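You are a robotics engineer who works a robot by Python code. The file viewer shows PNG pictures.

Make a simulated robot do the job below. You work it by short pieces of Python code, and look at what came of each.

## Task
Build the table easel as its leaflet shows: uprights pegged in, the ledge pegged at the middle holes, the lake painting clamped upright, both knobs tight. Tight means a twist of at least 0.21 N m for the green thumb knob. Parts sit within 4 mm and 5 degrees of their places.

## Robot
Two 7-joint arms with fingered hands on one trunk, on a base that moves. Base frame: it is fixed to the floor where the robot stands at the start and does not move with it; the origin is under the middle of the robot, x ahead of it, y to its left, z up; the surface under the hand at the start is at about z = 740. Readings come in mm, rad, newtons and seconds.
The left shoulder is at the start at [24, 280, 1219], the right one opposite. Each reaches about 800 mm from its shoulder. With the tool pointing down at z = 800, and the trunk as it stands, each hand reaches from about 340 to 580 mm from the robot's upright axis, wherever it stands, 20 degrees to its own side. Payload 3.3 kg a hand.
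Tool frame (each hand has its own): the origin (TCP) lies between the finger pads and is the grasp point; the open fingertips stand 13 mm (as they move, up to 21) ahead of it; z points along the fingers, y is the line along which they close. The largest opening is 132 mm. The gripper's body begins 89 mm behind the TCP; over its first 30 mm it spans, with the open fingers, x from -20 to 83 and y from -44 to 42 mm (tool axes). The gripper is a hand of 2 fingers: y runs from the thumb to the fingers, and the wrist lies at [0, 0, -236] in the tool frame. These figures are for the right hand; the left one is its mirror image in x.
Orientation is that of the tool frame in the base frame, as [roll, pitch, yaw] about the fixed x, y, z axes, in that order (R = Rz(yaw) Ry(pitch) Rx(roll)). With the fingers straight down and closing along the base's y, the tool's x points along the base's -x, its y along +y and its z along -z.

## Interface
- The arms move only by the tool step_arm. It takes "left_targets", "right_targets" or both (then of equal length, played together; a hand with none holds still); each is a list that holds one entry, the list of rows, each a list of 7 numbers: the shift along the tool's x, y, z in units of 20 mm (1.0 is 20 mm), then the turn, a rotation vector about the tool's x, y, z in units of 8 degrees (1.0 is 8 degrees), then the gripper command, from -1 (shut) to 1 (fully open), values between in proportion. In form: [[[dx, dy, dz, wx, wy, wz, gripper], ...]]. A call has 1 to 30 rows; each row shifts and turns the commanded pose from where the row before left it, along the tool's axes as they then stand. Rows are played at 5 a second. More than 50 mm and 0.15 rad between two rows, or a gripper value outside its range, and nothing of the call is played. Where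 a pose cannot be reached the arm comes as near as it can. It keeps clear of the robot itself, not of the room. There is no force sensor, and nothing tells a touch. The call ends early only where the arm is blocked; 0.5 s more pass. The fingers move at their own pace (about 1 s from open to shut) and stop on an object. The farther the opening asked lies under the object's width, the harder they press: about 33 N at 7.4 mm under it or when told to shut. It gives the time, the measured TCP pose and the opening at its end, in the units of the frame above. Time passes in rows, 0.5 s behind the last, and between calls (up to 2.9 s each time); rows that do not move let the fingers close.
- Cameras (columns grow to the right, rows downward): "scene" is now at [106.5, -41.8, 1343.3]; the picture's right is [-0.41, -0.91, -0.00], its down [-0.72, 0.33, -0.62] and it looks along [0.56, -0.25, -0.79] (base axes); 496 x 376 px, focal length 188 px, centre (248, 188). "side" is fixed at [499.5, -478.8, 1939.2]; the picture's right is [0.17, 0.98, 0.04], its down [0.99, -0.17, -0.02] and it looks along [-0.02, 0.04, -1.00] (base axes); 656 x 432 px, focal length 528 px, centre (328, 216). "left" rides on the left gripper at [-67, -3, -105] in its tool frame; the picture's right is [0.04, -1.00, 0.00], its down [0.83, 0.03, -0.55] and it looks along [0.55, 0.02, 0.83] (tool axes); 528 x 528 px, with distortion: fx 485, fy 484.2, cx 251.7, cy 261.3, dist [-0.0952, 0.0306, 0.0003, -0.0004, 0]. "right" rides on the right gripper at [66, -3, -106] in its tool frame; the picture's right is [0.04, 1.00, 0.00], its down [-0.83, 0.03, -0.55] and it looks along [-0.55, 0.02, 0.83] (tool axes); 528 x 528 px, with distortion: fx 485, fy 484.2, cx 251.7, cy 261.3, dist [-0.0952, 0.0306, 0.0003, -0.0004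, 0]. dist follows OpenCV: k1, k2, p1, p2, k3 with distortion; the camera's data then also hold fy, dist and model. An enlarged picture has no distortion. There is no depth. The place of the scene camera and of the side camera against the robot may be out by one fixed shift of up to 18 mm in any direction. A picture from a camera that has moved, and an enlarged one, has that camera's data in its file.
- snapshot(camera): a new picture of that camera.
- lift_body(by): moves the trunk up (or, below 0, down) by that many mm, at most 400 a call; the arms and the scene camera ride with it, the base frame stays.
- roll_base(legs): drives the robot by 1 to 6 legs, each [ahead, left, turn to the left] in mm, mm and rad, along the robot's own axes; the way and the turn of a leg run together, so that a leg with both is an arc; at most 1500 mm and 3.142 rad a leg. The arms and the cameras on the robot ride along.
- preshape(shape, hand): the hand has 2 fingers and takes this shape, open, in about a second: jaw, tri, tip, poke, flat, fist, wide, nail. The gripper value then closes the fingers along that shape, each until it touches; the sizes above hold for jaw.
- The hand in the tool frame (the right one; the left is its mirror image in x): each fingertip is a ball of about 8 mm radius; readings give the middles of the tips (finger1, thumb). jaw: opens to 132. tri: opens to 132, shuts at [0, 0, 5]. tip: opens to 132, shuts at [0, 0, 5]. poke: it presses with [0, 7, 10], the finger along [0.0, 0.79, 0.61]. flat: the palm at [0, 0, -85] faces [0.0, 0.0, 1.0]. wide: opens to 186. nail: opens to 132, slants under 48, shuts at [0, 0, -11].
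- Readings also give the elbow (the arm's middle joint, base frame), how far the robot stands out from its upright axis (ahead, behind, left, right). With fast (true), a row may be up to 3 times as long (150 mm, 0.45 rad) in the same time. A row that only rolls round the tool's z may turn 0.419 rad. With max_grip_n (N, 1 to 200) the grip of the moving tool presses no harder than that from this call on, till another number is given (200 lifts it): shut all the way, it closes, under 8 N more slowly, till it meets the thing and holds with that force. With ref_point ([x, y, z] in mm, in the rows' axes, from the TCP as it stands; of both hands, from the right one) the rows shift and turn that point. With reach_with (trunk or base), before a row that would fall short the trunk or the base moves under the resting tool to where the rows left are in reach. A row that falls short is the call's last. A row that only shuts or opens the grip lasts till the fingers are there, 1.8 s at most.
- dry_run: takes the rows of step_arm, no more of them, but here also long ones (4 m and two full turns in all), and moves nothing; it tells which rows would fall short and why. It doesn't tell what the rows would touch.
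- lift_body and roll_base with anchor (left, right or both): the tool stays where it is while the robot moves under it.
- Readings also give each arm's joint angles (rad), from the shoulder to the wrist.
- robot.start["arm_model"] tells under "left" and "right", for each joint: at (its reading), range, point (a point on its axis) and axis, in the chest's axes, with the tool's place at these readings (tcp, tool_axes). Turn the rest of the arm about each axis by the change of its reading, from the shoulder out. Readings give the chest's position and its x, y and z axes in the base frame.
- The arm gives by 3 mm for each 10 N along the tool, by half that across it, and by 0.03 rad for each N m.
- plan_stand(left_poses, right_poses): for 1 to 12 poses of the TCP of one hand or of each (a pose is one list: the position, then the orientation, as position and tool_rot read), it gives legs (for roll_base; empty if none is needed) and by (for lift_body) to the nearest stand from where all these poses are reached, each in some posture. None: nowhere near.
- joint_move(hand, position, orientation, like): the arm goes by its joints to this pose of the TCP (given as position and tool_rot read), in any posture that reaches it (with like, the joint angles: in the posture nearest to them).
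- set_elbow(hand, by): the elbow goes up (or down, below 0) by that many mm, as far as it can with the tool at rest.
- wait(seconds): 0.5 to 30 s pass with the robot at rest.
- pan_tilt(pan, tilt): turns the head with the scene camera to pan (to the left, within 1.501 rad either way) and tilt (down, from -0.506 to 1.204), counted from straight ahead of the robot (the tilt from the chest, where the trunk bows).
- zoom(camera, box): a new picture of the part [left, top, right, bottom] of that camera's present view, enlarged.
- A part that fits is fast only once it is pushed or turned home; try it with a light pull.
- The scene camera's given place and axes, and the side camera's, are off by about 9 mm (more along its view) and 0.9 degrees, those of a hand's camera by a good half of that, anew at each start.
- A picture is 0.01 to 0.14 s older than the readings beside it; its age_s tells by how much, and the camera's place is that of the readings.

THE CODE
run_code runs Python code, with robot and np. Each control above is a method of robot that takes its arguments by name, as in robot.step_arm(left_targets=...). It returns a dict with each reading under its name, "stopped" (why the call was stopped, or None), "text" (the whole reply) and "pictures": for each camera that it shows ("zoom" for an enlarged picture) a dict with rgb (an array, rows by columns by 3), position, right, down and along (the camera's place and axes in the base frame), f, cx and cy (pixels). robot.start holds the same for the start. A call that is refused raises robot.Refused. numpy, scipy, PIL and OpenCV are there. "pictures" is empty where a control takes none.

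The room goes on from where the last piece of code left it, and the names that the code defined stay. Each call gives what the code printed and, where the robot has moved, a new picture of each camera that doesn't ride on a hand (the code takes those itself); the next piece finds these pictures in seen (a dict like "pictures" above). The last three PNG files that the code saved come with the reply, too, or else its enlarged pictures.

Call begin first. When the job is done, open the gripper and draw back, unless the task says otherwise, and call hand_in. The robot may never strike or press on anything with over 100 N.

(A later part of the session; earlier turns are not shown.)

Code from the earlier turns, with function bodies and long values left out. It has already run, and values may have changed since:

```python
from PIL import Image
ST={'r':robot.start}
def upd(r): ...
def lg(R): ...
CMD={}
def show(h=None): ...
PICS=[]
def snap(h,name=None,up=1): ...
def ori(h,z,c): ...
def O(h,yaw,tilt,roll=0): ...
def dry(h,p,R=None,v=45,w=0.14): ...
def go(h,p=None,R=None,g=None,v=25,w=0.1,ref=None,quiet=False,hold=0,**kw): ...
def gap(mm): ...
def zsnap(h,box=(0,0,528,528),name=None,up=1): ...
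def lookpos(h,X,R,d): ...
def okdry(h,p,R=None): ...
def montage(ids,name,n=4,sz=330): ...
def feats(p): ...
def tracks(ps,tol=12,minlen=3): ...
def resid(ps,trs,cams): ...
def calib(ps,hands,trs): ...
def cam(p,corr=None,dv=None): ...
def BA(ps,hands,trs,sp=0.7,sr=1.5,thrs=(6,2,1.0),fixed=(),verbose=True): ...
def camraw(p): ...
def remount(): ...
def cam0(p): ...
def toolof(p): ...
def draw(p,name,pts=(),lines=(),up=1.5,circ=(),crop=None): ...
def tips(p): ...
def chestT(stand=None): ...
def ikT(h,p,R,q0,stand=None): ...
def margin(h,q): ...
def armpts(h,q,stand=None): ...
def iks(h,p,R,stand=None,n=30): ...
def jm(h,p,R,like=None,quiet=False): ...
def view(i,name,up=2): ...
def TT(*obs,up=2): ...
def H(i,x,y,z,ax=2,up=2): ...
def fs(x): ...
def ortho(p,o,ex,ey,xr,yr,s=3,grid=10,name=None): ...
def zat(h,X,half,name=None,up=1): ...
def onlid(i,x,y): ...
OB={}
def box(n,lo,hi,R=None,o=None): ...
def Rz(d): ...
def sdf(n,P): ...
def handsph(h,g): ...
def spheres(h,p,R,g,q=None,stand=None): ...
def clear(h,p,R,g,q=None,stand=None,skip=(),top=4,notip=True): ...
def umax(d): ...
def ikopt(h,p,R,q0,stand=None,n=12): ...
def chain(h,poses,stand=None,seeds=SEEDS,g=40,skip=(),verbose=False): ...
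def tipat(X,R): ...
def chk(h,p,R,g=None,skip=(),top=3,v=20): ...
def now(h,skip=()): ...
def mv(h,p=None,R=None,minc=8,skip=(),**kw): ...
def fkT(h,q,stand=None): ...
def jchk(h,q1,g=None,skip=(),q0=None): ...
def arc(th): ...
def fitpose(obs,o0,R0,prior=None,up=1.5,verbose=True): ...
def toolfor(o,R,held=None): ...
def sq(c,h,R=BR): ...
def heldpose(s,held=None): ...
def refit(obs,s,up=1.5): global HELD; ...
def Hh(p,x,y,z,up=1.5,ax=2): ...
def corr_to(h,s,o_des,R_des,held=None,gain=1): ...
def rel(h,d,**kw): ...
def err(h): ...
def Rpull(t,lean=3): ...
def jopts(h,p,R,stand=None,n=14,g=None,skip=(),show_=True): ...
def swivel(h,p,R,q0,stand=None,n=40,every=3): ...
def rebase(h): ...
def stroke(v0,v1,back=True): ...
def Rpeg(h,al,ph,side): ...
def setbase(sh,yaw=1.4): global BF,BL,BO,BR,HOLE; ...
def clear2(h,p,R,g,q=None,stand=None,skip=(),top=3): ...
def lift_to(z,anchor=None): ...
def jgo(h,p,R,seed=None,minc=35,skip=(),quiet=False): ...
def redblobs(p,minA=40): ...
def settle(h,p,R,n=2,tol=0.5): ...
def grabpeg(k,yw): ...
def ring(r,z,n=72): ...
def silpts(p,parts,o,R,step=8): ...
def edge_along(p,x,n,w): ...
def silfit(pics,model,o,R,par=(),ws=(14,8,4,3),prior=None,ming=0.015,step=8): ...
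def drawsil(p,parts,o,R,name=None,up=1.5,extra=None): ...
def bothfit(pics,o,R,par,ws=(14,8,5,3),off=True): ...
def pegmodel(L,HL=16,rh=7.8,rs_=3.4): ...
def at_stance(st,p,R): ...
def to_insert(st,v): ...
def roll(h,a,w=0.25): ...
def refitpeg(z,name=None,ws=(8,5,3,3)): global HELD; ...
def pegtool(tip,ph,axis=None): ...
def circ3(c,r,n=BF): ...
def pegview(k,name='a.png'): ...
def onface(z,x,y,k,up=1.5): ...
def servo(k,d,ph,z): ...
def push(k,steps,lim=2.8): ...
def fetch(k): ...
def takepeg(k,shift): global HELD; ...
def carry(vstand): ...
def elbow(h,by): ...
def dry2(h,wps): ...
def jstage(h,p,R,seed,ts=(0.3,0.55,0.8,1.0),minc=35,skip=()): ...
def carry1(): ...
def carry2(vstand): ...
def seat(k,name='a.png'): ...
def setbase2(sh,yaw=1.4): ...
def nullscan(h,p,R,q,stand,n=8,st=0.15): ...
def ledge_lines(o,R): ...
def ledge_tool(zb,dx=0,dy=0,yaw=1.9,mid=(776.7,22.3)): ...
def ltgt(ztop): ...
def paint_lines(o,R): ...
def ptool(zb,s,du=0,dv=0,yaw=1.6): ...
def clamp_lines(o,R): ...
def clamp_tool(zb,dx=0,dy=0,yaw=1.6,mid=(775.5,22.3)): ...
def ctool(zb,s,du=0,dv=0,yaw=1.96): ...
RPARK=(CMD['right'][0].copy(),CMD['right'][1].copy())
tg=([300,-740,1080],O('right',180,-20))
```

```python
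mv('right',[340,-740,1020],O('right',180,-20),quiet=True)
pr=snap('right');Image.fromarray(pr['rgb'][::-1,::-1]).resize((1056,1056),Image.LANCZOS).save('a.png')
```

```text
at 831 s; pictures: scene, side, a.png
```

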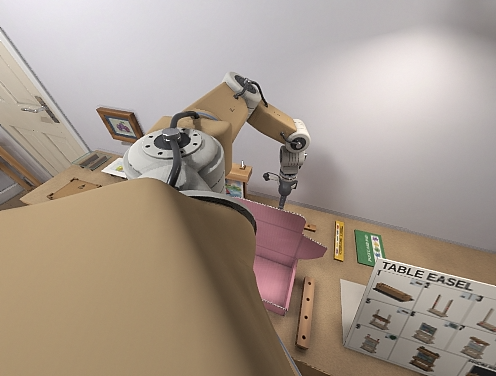

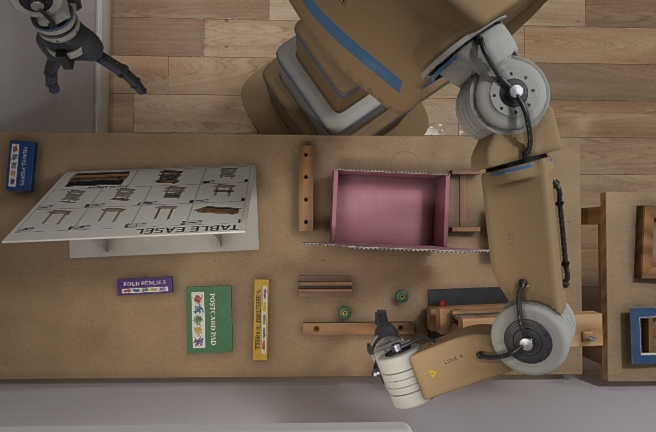

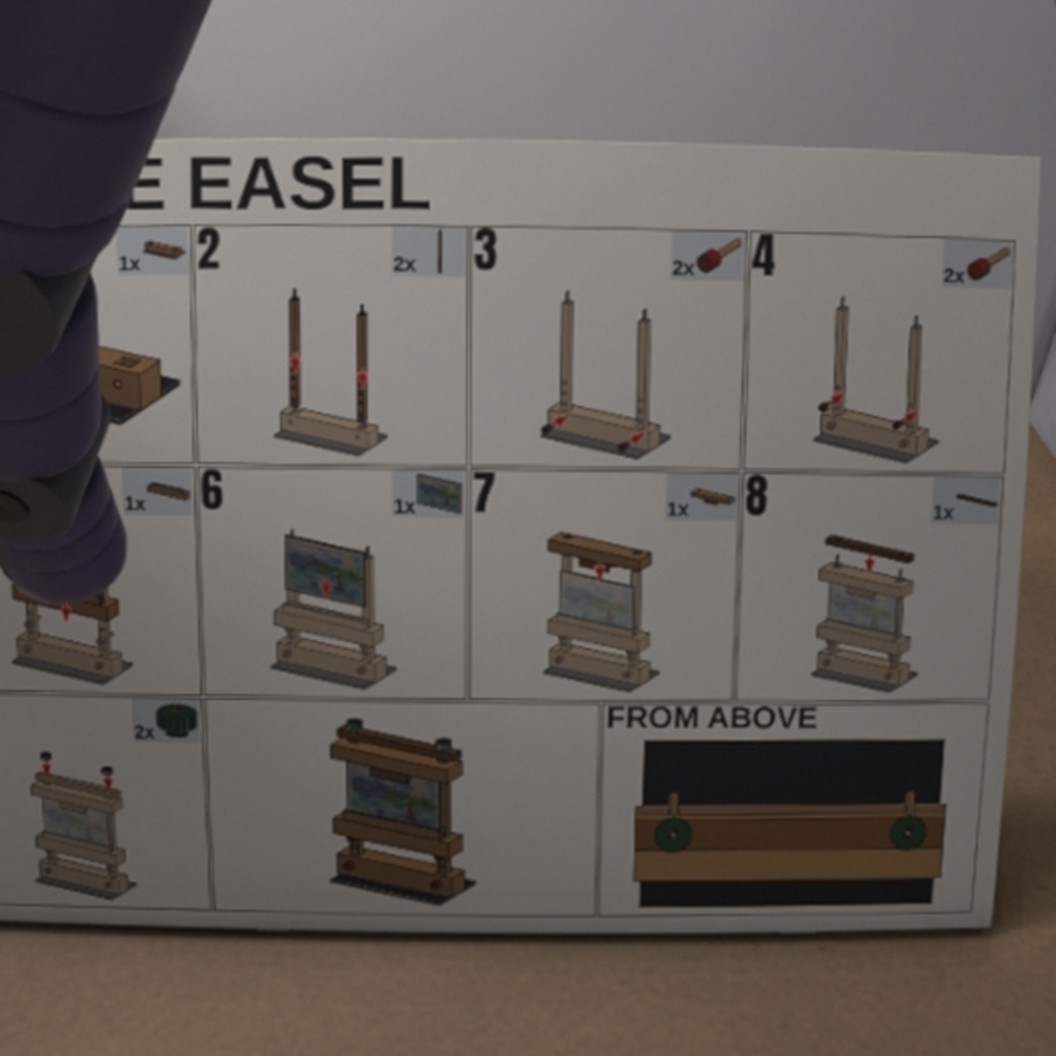

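```python
def zl(x0,y0,x1,y1):
    p=zsnap('right',(528-x1/2,528-y1/2,528-x0/2,528-y0/2));im=p['rgb'][::-1,::-1].astype(float);return np.clip(im*1.7,0,255).astype(np.uint8)
a=zl(780,480,1000,700);b=zl(0,695,220,915);c=zl(290,700,510,920)
Image.fromarray(a).resize((1000,1000),Image.LANCZOS).save('a.png');Image.fromarray(b).resize((800,800),Image.LANCZOS).save('b.png');Image.fromarray(c).resize((800,800),Image.LANCZOS).save('c.png')
```

```text
at 831 s; pictures: a.png, b.png, c.png
```

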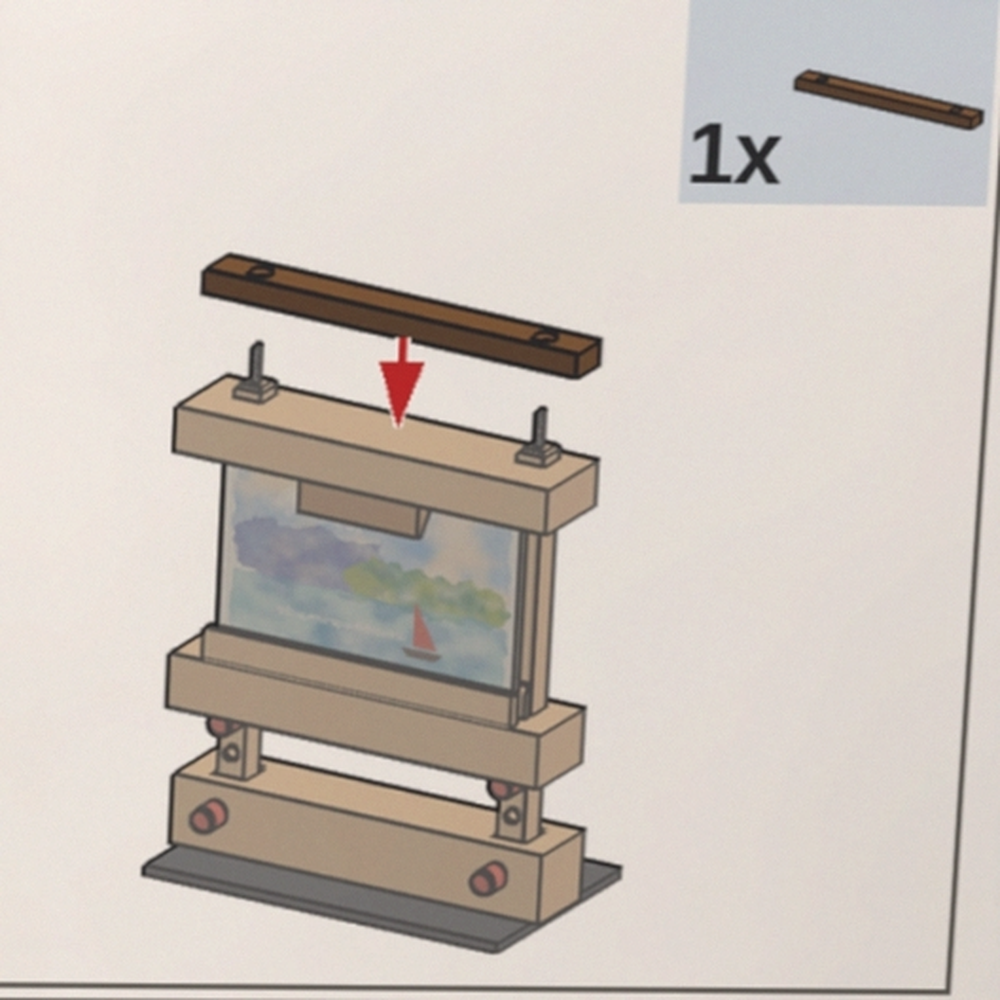

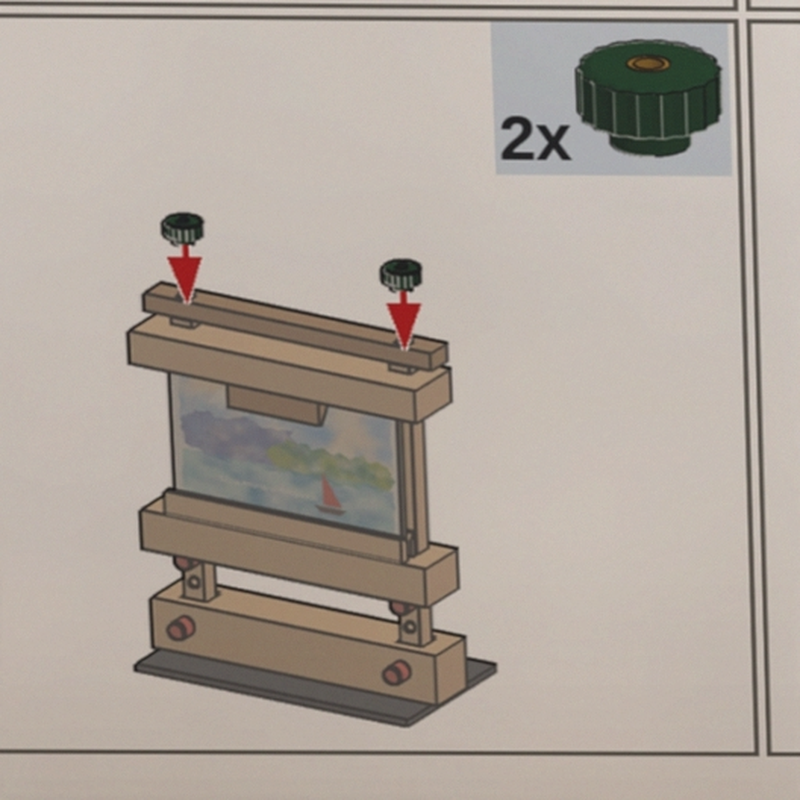

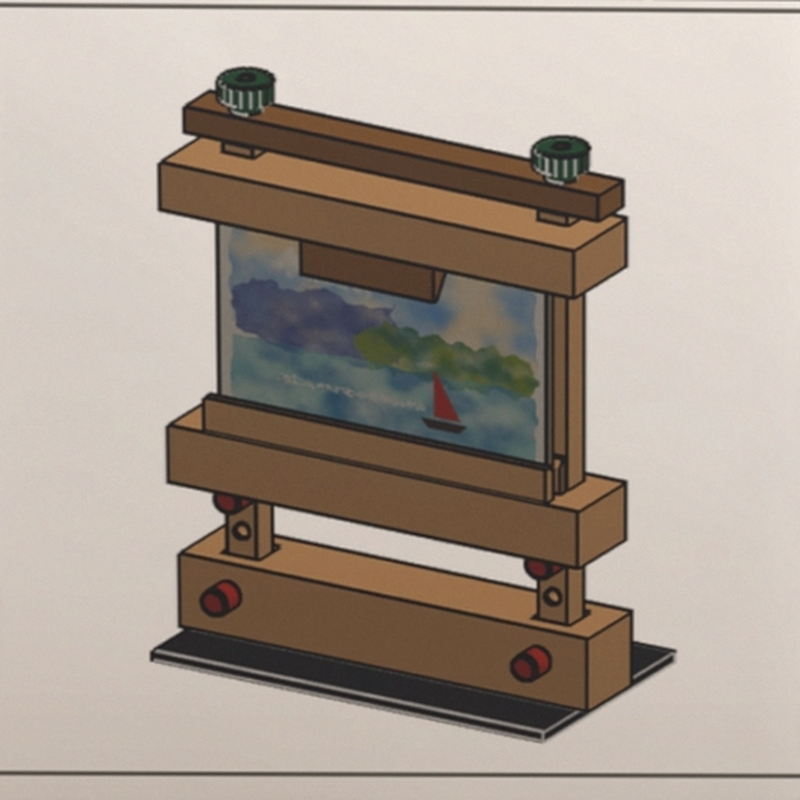

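```python
mv('right',[230,-720,1150],O('right',180,-12),quiet=True)
for k,o_ in dict(hole=[(326,689,385),(328,746,384),(425,553,682)],c1=[(326,654,443),(425,512,756),(328,679,436)],knob=[(326,610,253),(328,739,195),(425,406,502)]).items(): print(k,*TT(*o_))
print([H(425,*p,756) for p in[(512,756),(597,753),(473,0),(608,0),(553,682),(528,682),(578,682)]])
Ry=O('left',90,-3);b1=tipat([804.2,-258,750],Ry)
mv('left',b1+[0,0,40],Ry,g=gap(38),quiet=True)
s=settle('left',b1+[0,0,40],Ry);print(chk('left',b1,Ry,top=5))
s2=zat('side',[804,-259,756],70,'b.png',1.5)
```

```text
hole [ 805.3 -353.3  755.4] [0.6 0.5 0.5]
c1 [ 792.6 -382.4  756. ] [1.  0.5 0.5]
knob [ 769.9 -289.9  758.7] [0.7 0.3 0.5]
[array([ 792.9, -381.8,  756. ]), array([ 818.4, -381.4,  756. ]), array([ 792.4, -179.5,  756. ]), array([ 817.9, -180.4,  756. ]), array([ 805.5, -352.2,  756. ]), array([ 798.4, -351.9,  756. ]), array([ 812.5, -352.4,  756. ])]
[(5, 'bar', 'tip'), (10, 'knobA', 'tip'), (10, 'table', 'finger'), (31, 'pholder', 'finger'), (63, 'ledge', 'camera')]
at 836 s; pictures: scene, side, b.png
```

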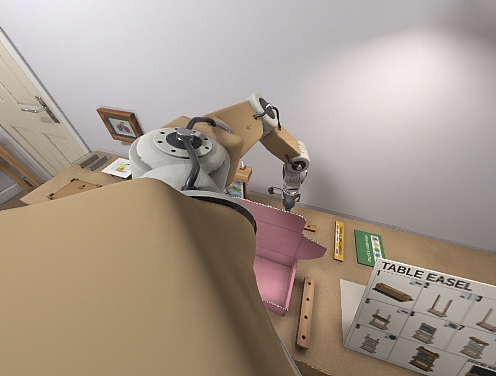

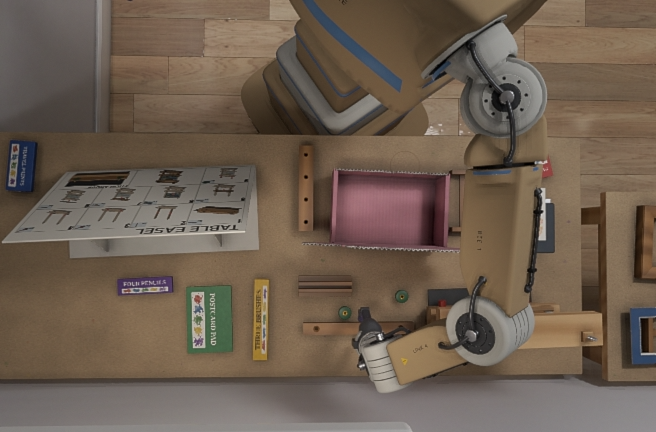

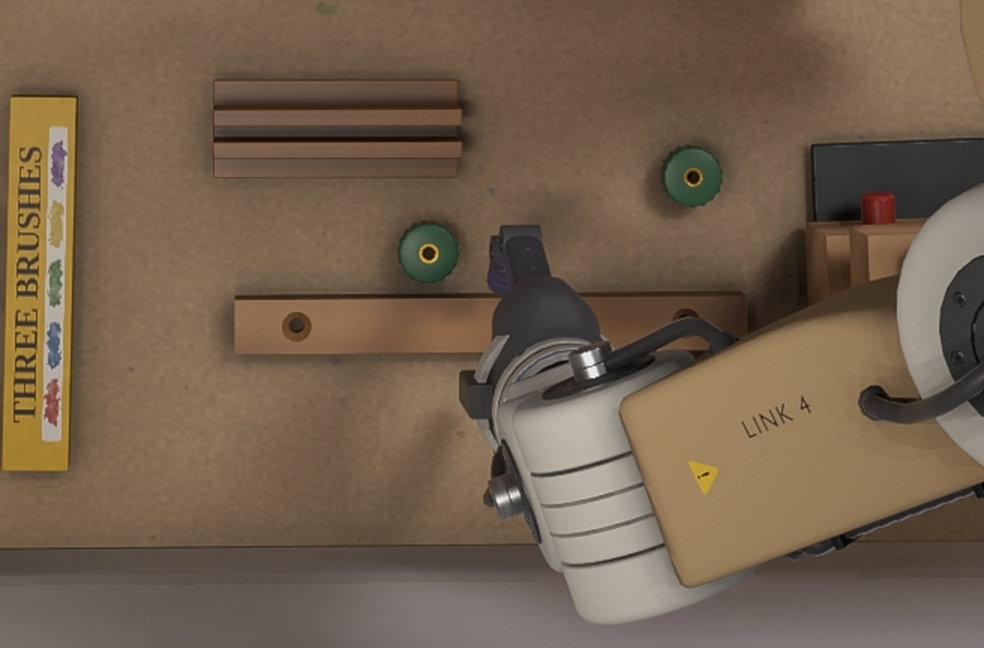

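```python
E=[Hh(s2,*p,755.5) for p in[(234,299),(234,354),(747,295)]];print(E)
vc=(E[0][1]+E[2][1])/2;print(vc)
rel('left',[0.8,vc+258,-25],v=10,quiet=True);rel('left',[0,0,-14],v=5,quiet=True)
s=snap('left');print(toolof(s)[0],err('left'))
go('left',g=-1,hold=4,max_grip_n=28)
s0=snap('left');tp,tR=toolof(s0);HELD=(tR.T@(np.array([805.1,vc,755.5])-tp),tR.T@np.eye(3));del OB['bar']
def bar_lines(o,R):
    f=lambda P:[o+R@np.array(p,float) for p in P]
    L=[f([(-12.8,-125,z),(12.8,-125,z),(12.8,125,z),(-12.8,125,z),(-12.8,-125,z)]) for z in(0,-15.5)]
    for y in(-95,95): L.append(f([(7*np.cos(t),y+7*np.sin(t),0) for t in np.linspace(0,2*np.pi,17)]))
    return L
rel('left',[0,0,10],v=4,quiet=True);rel('left',[0,0,40],v=10)
s=snap('left');o,R=heldpose(s);draw(s,'a.png',lines=bar_lines(o,R),up=1.5)
s2=zat('side',[804,-259,800],70);draw(s2,'b.png',lines=bar_lines(o,R),up=1.5);
```

```text
[array([ 791.2, -384.2,  755.5]), array([ 817.7, -384.2,  755.5]), array([ 790.8, -134.3,  755.5])]
-259.26965046145096
[ 805.2 -257.8  754.9] [ 0.6  1.6  0.1  0.8 -0.9 -1.7]
left [ 804.7 -257.2  755.1] z [-0.0, -0.05, -1.0] y [-1.0, 0.0, 0.0] gap 21.3  err [0.7 1.5 0.4] rot(mrad) [ 0.8 -2.1  0.4] 
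   q [1.15, 0.93, -2.13, 1.04, -0.61, 0.19, -0.34] elb [ 697.8 -149.2 1215. ]
robot [ 179.3 -278.4  -55.1] chest z 1304.7 t 839.9 stopped None
left [ 803.9 -258.   805.4] z [-0.0, -0.05, -1.0] y [-1.0, 0.0, 0.0] gap 21.3  err [-0.1  0.7  0.7] rot(mrad) [ 0.8 -2.1  0.4] 
   q [1.31, 1.06, -2.11, 1.25, -0.75, 0.11, -0.34] elb [ 709.3 -121.  1251.3]
robot [ 179.3 -278.4  -55.1] chest z 1304.7 t 842.0 stopped None
at 842 s; pictures: scene, side, a.png, b.png
```

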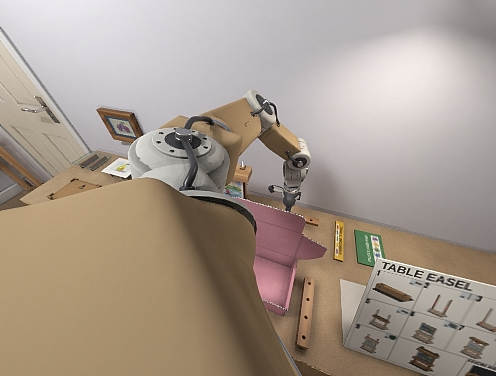

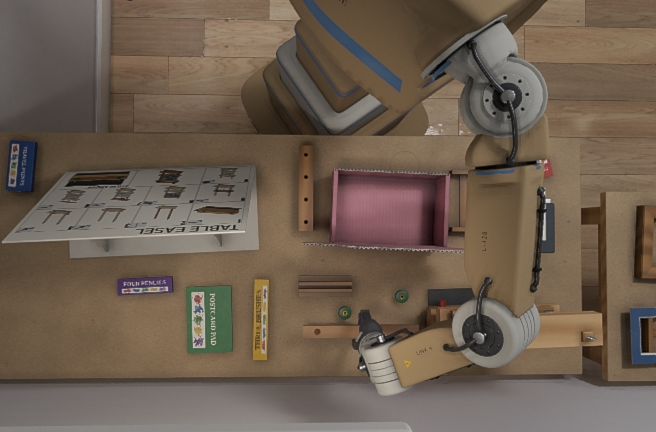

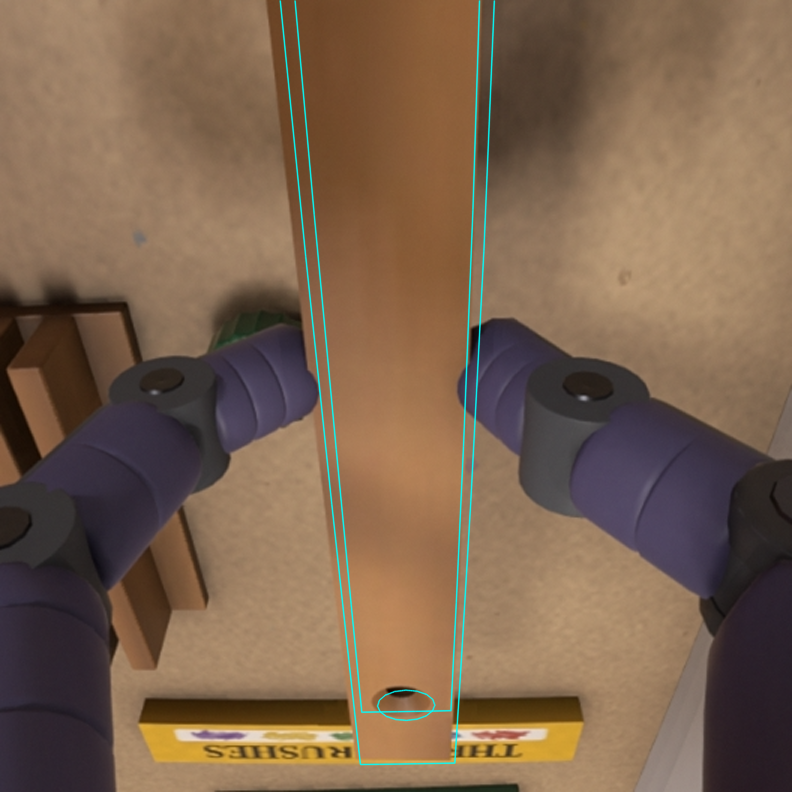

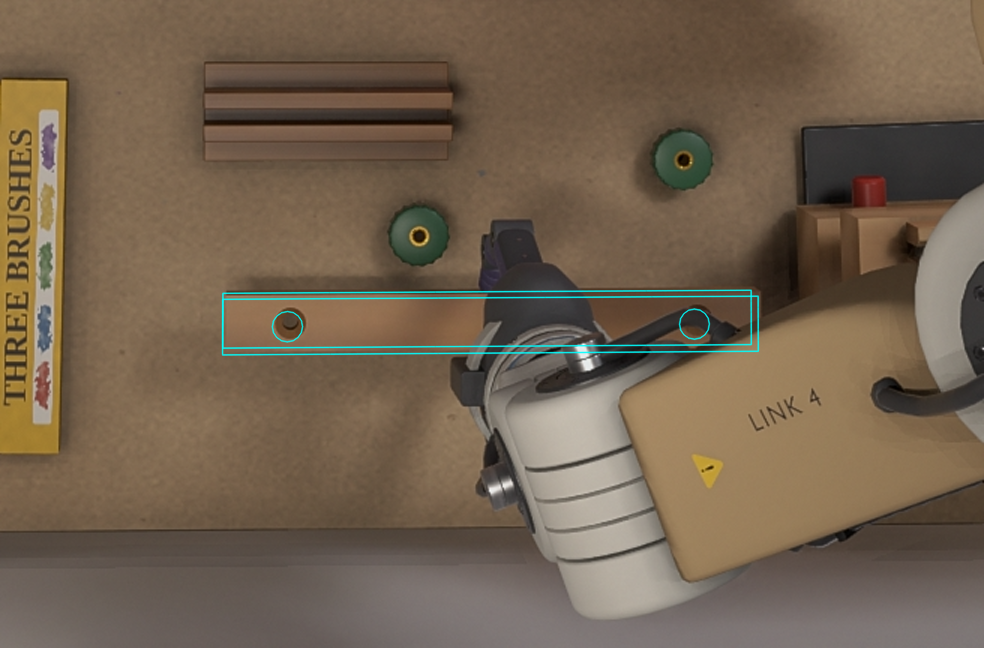

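```python
mv('left',[795,-262,930],v=20,quiet=True)
lift_to(1470);rebase('left')
sR=zat('side',[776,-72,1059],12);sL=zat('side',[770,117,1059],12)
def bar_tool(zb): return toolfor(np.array([773.3,22.2,zb+15.5]),Rz(1.95))
p1,R1=bar_tool(1085)
mv('left',[790,-240,p1[2]],quiet=True)
mv('left',p1,R1,v=20,quiet=True)
s=snap('left');o,R=heldpose(s);print(o,np.degrees(lg(R)));show('left')
sz=zsnap('left',(200,400,330,528))
ims=[draw(sR,None,up=1),draw(sL,None,up=1)];Image.fromarray(np.concatenate(ims,1)).save('a.png')
draw(sz,'b.png',lines=bar_lines(o,R),up=1.5)
s2=zat('side',[773,22,1095],60);draw(s2,'c.png',lines=bar_lines(o,R),up=1.5);
```

```text
[ 772.4   24.2 1100.6] [-0.3 -0.3  1.8]
left [ 772.2   25.5 1100.5] z [0.01, -0.06, -1.0] y [-1.0, -0.03, -0.01] gap 21.5  err [-1.2  1.9  0.3] rot(mrad) [-5.  -5.9 -3.3] 
   q [0.96, 1.99, -1.64, 1.64, -0.88, 0.24, -0.87] elb [ 600.3   86.5 1517.4]
robot [ 179.3 -278.4  -55.1] chest z 1466.8 t 850.5 stopped None
at 850 s; pictures: scene, side, a.png, b.png, c.png
```

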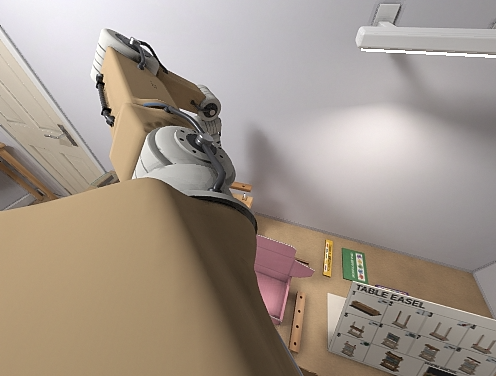

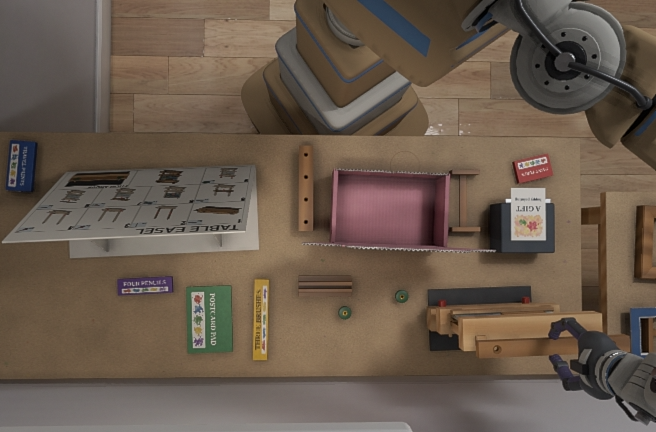

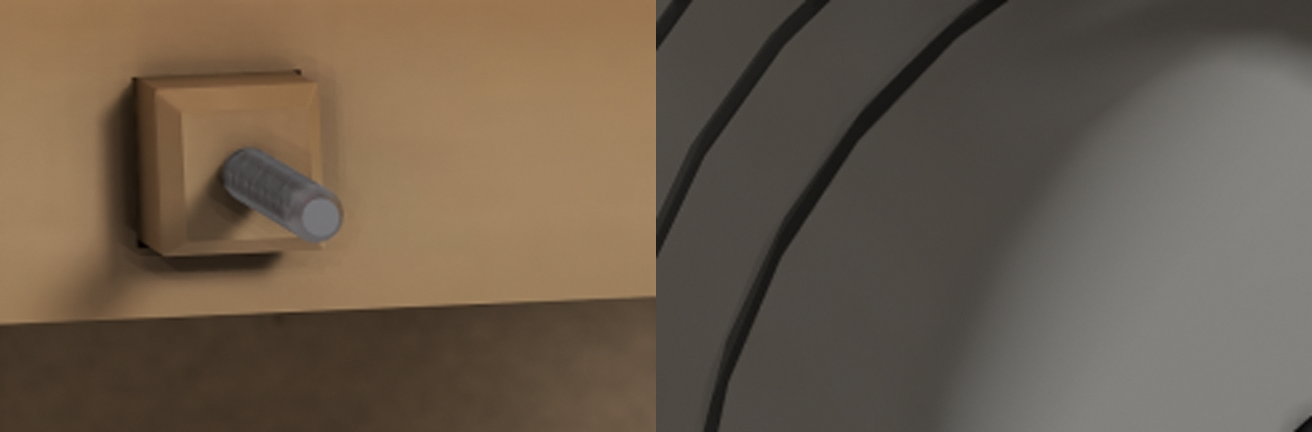

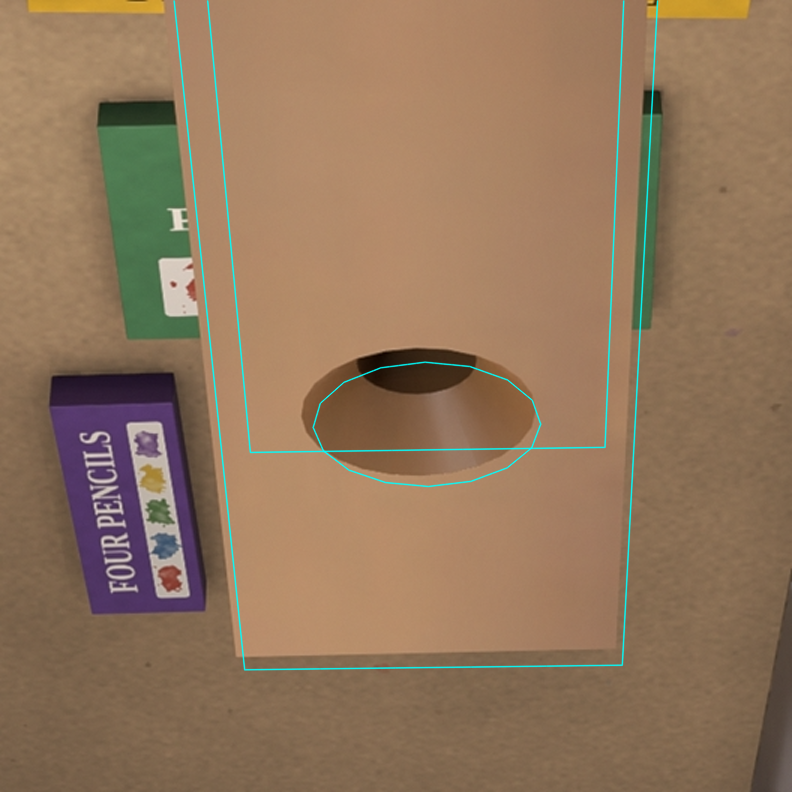

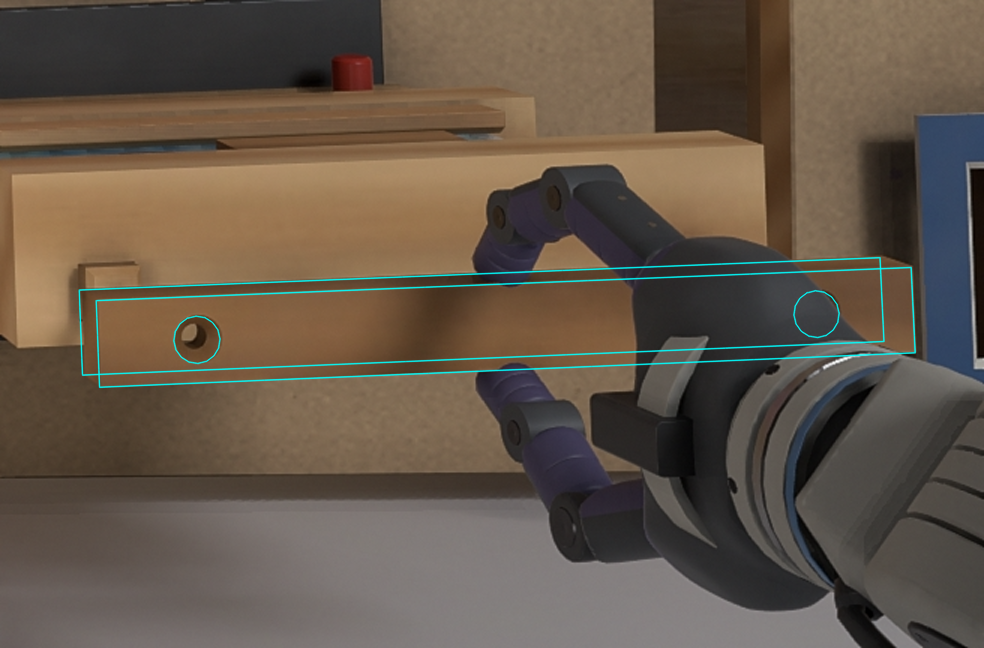

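```python
obs=[(sz,(-12.8,-125,0),235,657),(sz,(12.8,-125,0),616,649),(sz,(0,-95,0),419,409),(sz,(-12.8,-60,0),165,0)][:3]+[(s2,(0,-95,0),197,339),(s2,(-12.8,-125,0),97,301),(s2,(12.8,-125,0),100,387),(s2,(-12.8,125,0),912,267),(s2,(12.8,125,0),915,352),(s2,(-12.8,125,-15.5),881,257)]
o,R=refit(obs,s)
SR=Hh(sR,320,217,1059,up=1);c1,c2=Hh(s2,12,176,1026),Hh(s2,763,145,1026);d=(c2-c1)/np.linalg.norm(c2-c1);yaw=np.degrees(np.arctan2(-d[0],d[1]));SL=SR+190*d
print(SR,SL,yaw,c1,c2,np.linalg.norm(c2-c1))
def btool(zb,s,du=0,dv=0): return corr_to('left',s,np.r_[((SR+SL)/2)[:2]+[du,dv],zb+15.5],Rz(yaw))
go('left',*btool(1070,s),v=8,w=0.02,quiet=True)
s=snap('left');go('left',*btool(1061,s),v=5,quiet=True)
s=snap('left');o,R=heldpose(s);print(o,np.degrees(lg(R)),err('left'))
sa=zat('side',SR+[0,0,8],15);draw(sa,'a.png',lines=bar_lines(o,R),pts=[SR],up=1.5);draw(sa,'b.png',up=1.5);
```

```text
res px [1.5, -0.1, -0.9, -0.0, 0.5, 0.4, 0.7, -1.0, 0.4, -1.9, 0.3, -1.6, -0.1, -0.0, 0.1, 0.1, -0.2, -0.2]
origin [ 772.3   24.9 1099.9] rot vs base [-0.3  0.2  0.3]
[ 776.1  -72.8 1059. ] [ 769.4  117.  1059. ] 2.0041283896408393 [ 739.4 -103.6 1026. ] [ 730.7  145.8 1026. ] 249.53290275926574
[ 772.7   20.8 1076.3] [-0.1 -0.   2.2] [-1.2  0.3 -0.8 -4.1  4.5  4.5]
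at 852 s; pictures: scene, side, a.png, b.png
```

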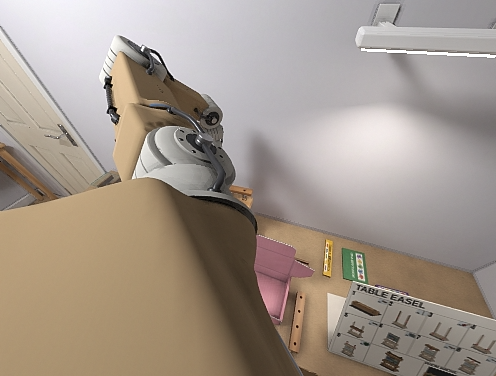

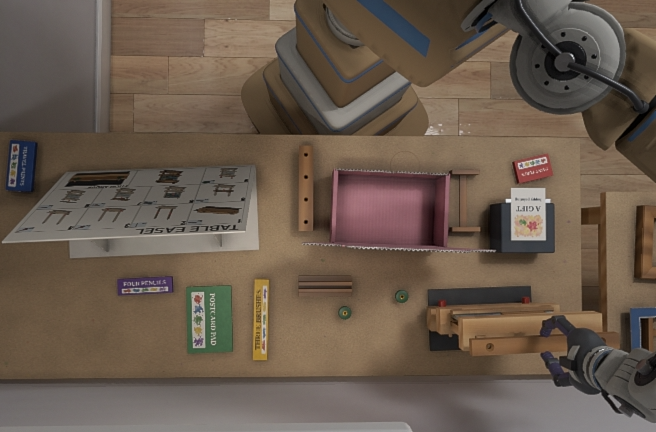

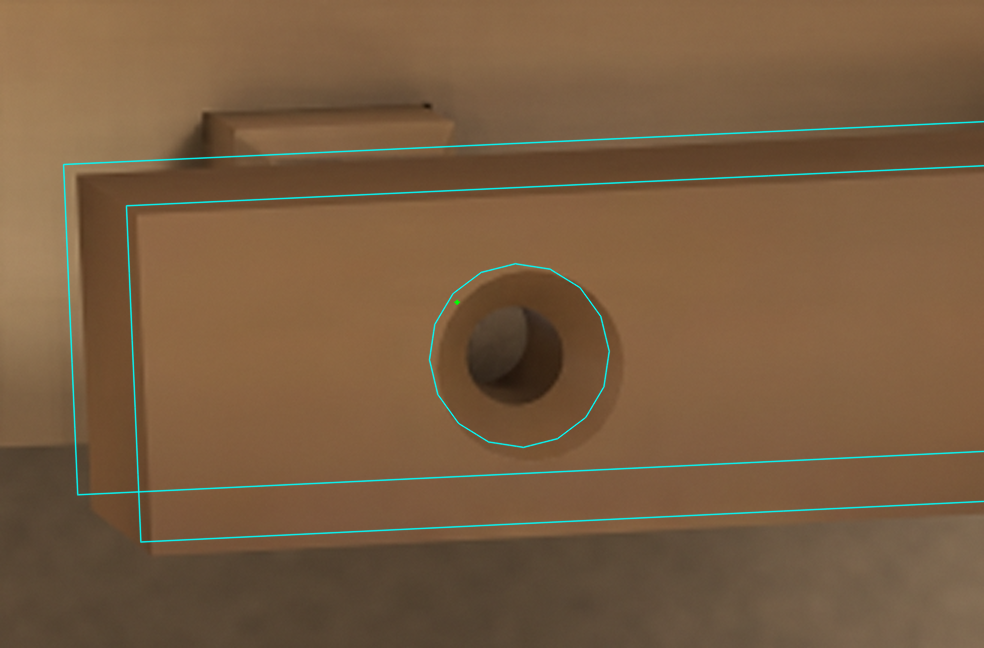

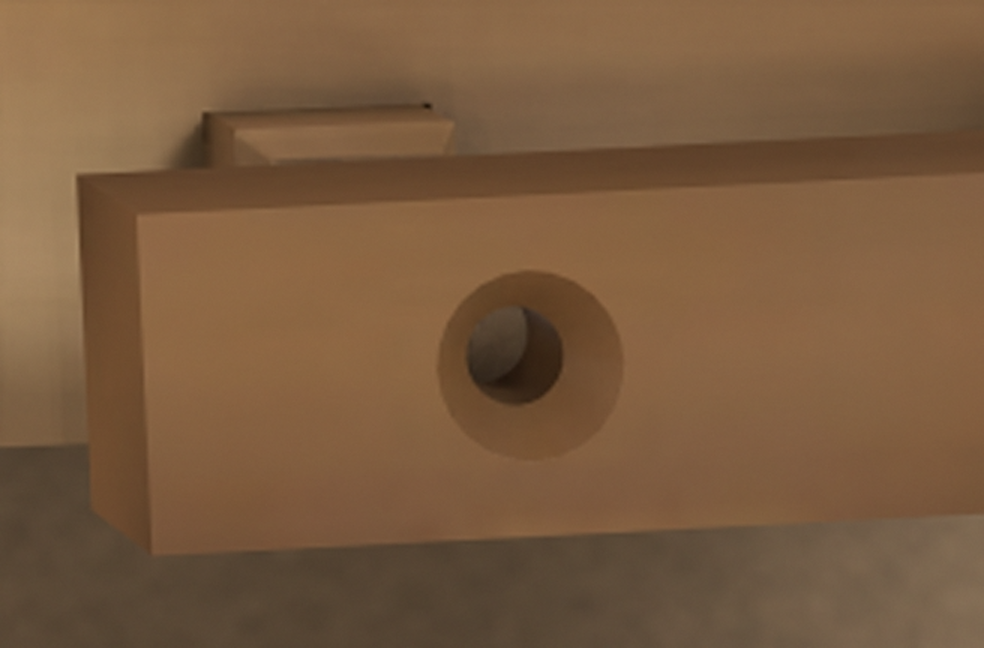

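```python
go('left',CMD['left'][0]+[-0.9,-0.2,0],Rz(-0.2)@CMD['left'][1],quiet=True)
for k in range(10):
    rel('left',[0,0,-3.2],v=2,quiet=True);e=err('left');oo=heldpose(snap('left'))[0];print(k,np.round(oo,1),np.round(e,1))
    if e[2]>2.2: break
s=snap('left');o,R=heldpose(s)
sz=zsnap('left',(200,400,330,528));draw(sz,'b.png',lines=bar_lines(o,R),up=1)
s2=zat('side',[773,22,1050],60);draw(s2,'c.png',lines=bar_lines(o,R),up=1.5);
```

```text
0 [ 771.4   21.7 1072.2] [-0.7  1.1 -1.8 -0.9 -2.3 -1.7]
1 [ 772.    21.5 1069.7] [-0.3  0.3 -0.9 -0.9 -2.3 -1.7]
2 [ 772.4   21.4 1067.1] [-0.2  1.1 -0.7 -0.9 -2.3 -1.7]
3 [ 771.7   21.4 1062.7] [-1.   1.3 -1.4 -0.9 -2.3 -1.7]
4 [ 771.7   21.4 1060.5] [-0.7  0.5 -1.  -0.9 -2.3 -1.7]
5 [ 772.1   21.1 1057.8] [-0.6  0.6 -0.6 -0.9 -2.3 -1.7]
6 [ 771.3   21.1 1054.7] [-1.6  0.3 -1.3 -0.9 -2.3 -1.7]
7 [ 772.8   20.7 1050.9] [ 0.3 -0.4 -0.8 -0.9 -2.3 -1.7]
8 [ 772.8   21.4 1049.3] [ 0.3  0.8  0.5 -0.8 -4.3 -1.6]
9 [ 772.8   21.  1047.9] [-0.1  0.7  1.9 -2.7 -6.4  0.5]
at 860 s; pictures: scene, side, b.png, c.png
```

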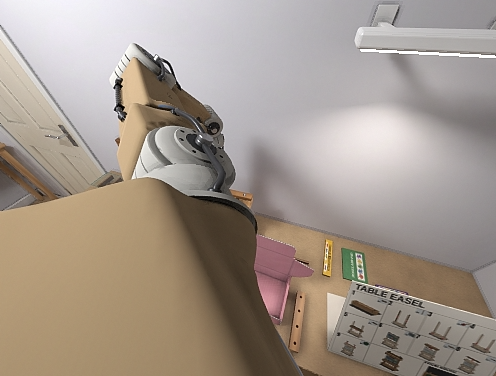

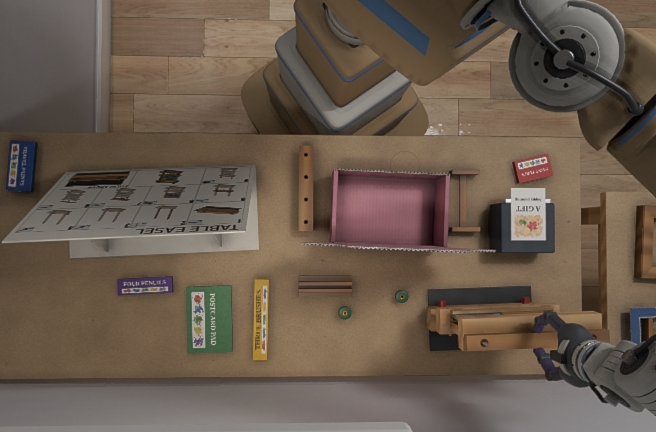

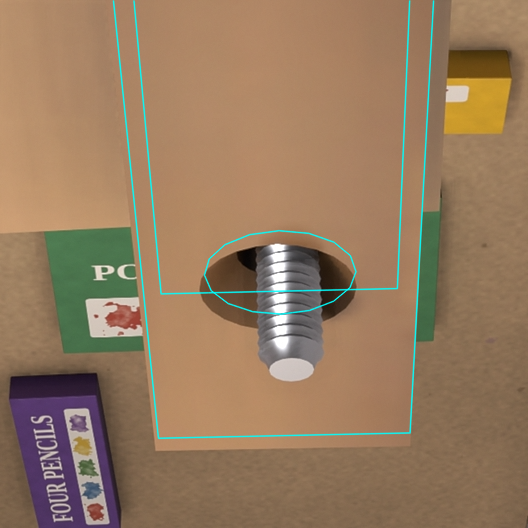

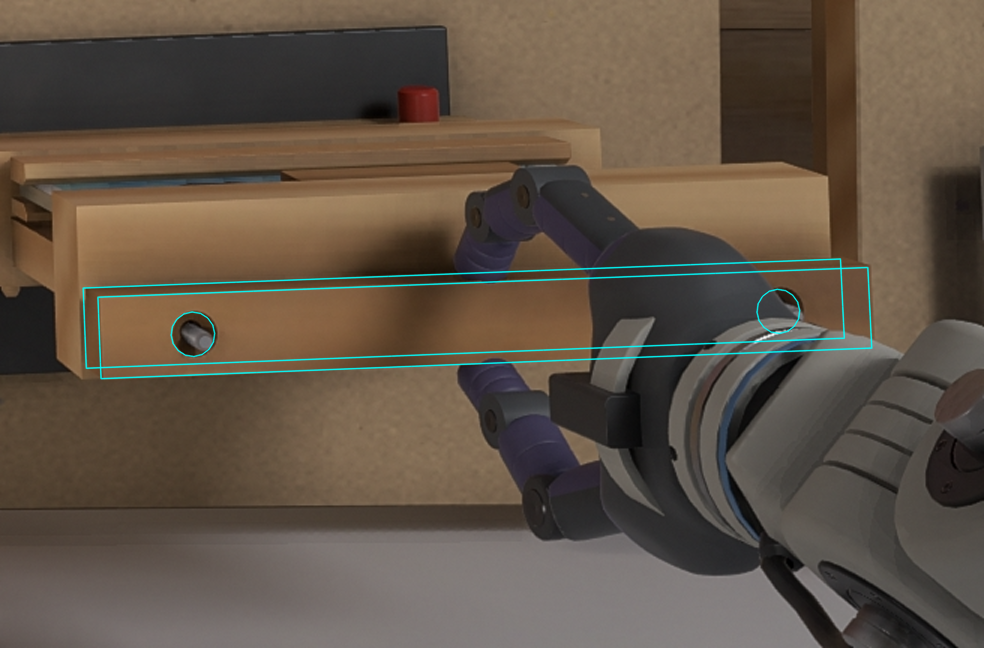

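```python
rel('left',[0,0,2],quiet=True)
go('left',g=gap(46),hold=3,quiet=True)
BARO=np.array([772.8,22,1049.5]);box('bar',[-13,-125,-15.5],[13,125,0],Rz(2.0),BARO)
rel('left',[0,0,40],v=10,quiet=True)
mv('left',[765,170,1115],O('left',90,-8),quiet=True)
pa=snap('left','a.png',2)
pb=zat('left',SL,45,'b.png',1.5)
mv('left',[765,-20,1115],O('left',90,-8),quiet=True)
pc=zat('left',SR,45,'c.png',1.5);print(pa['id'],pb['id'],pc['id'])
```

```text
463 465 467
at 867 s; pictures: scene, side, a.png, b.png, c.png
```

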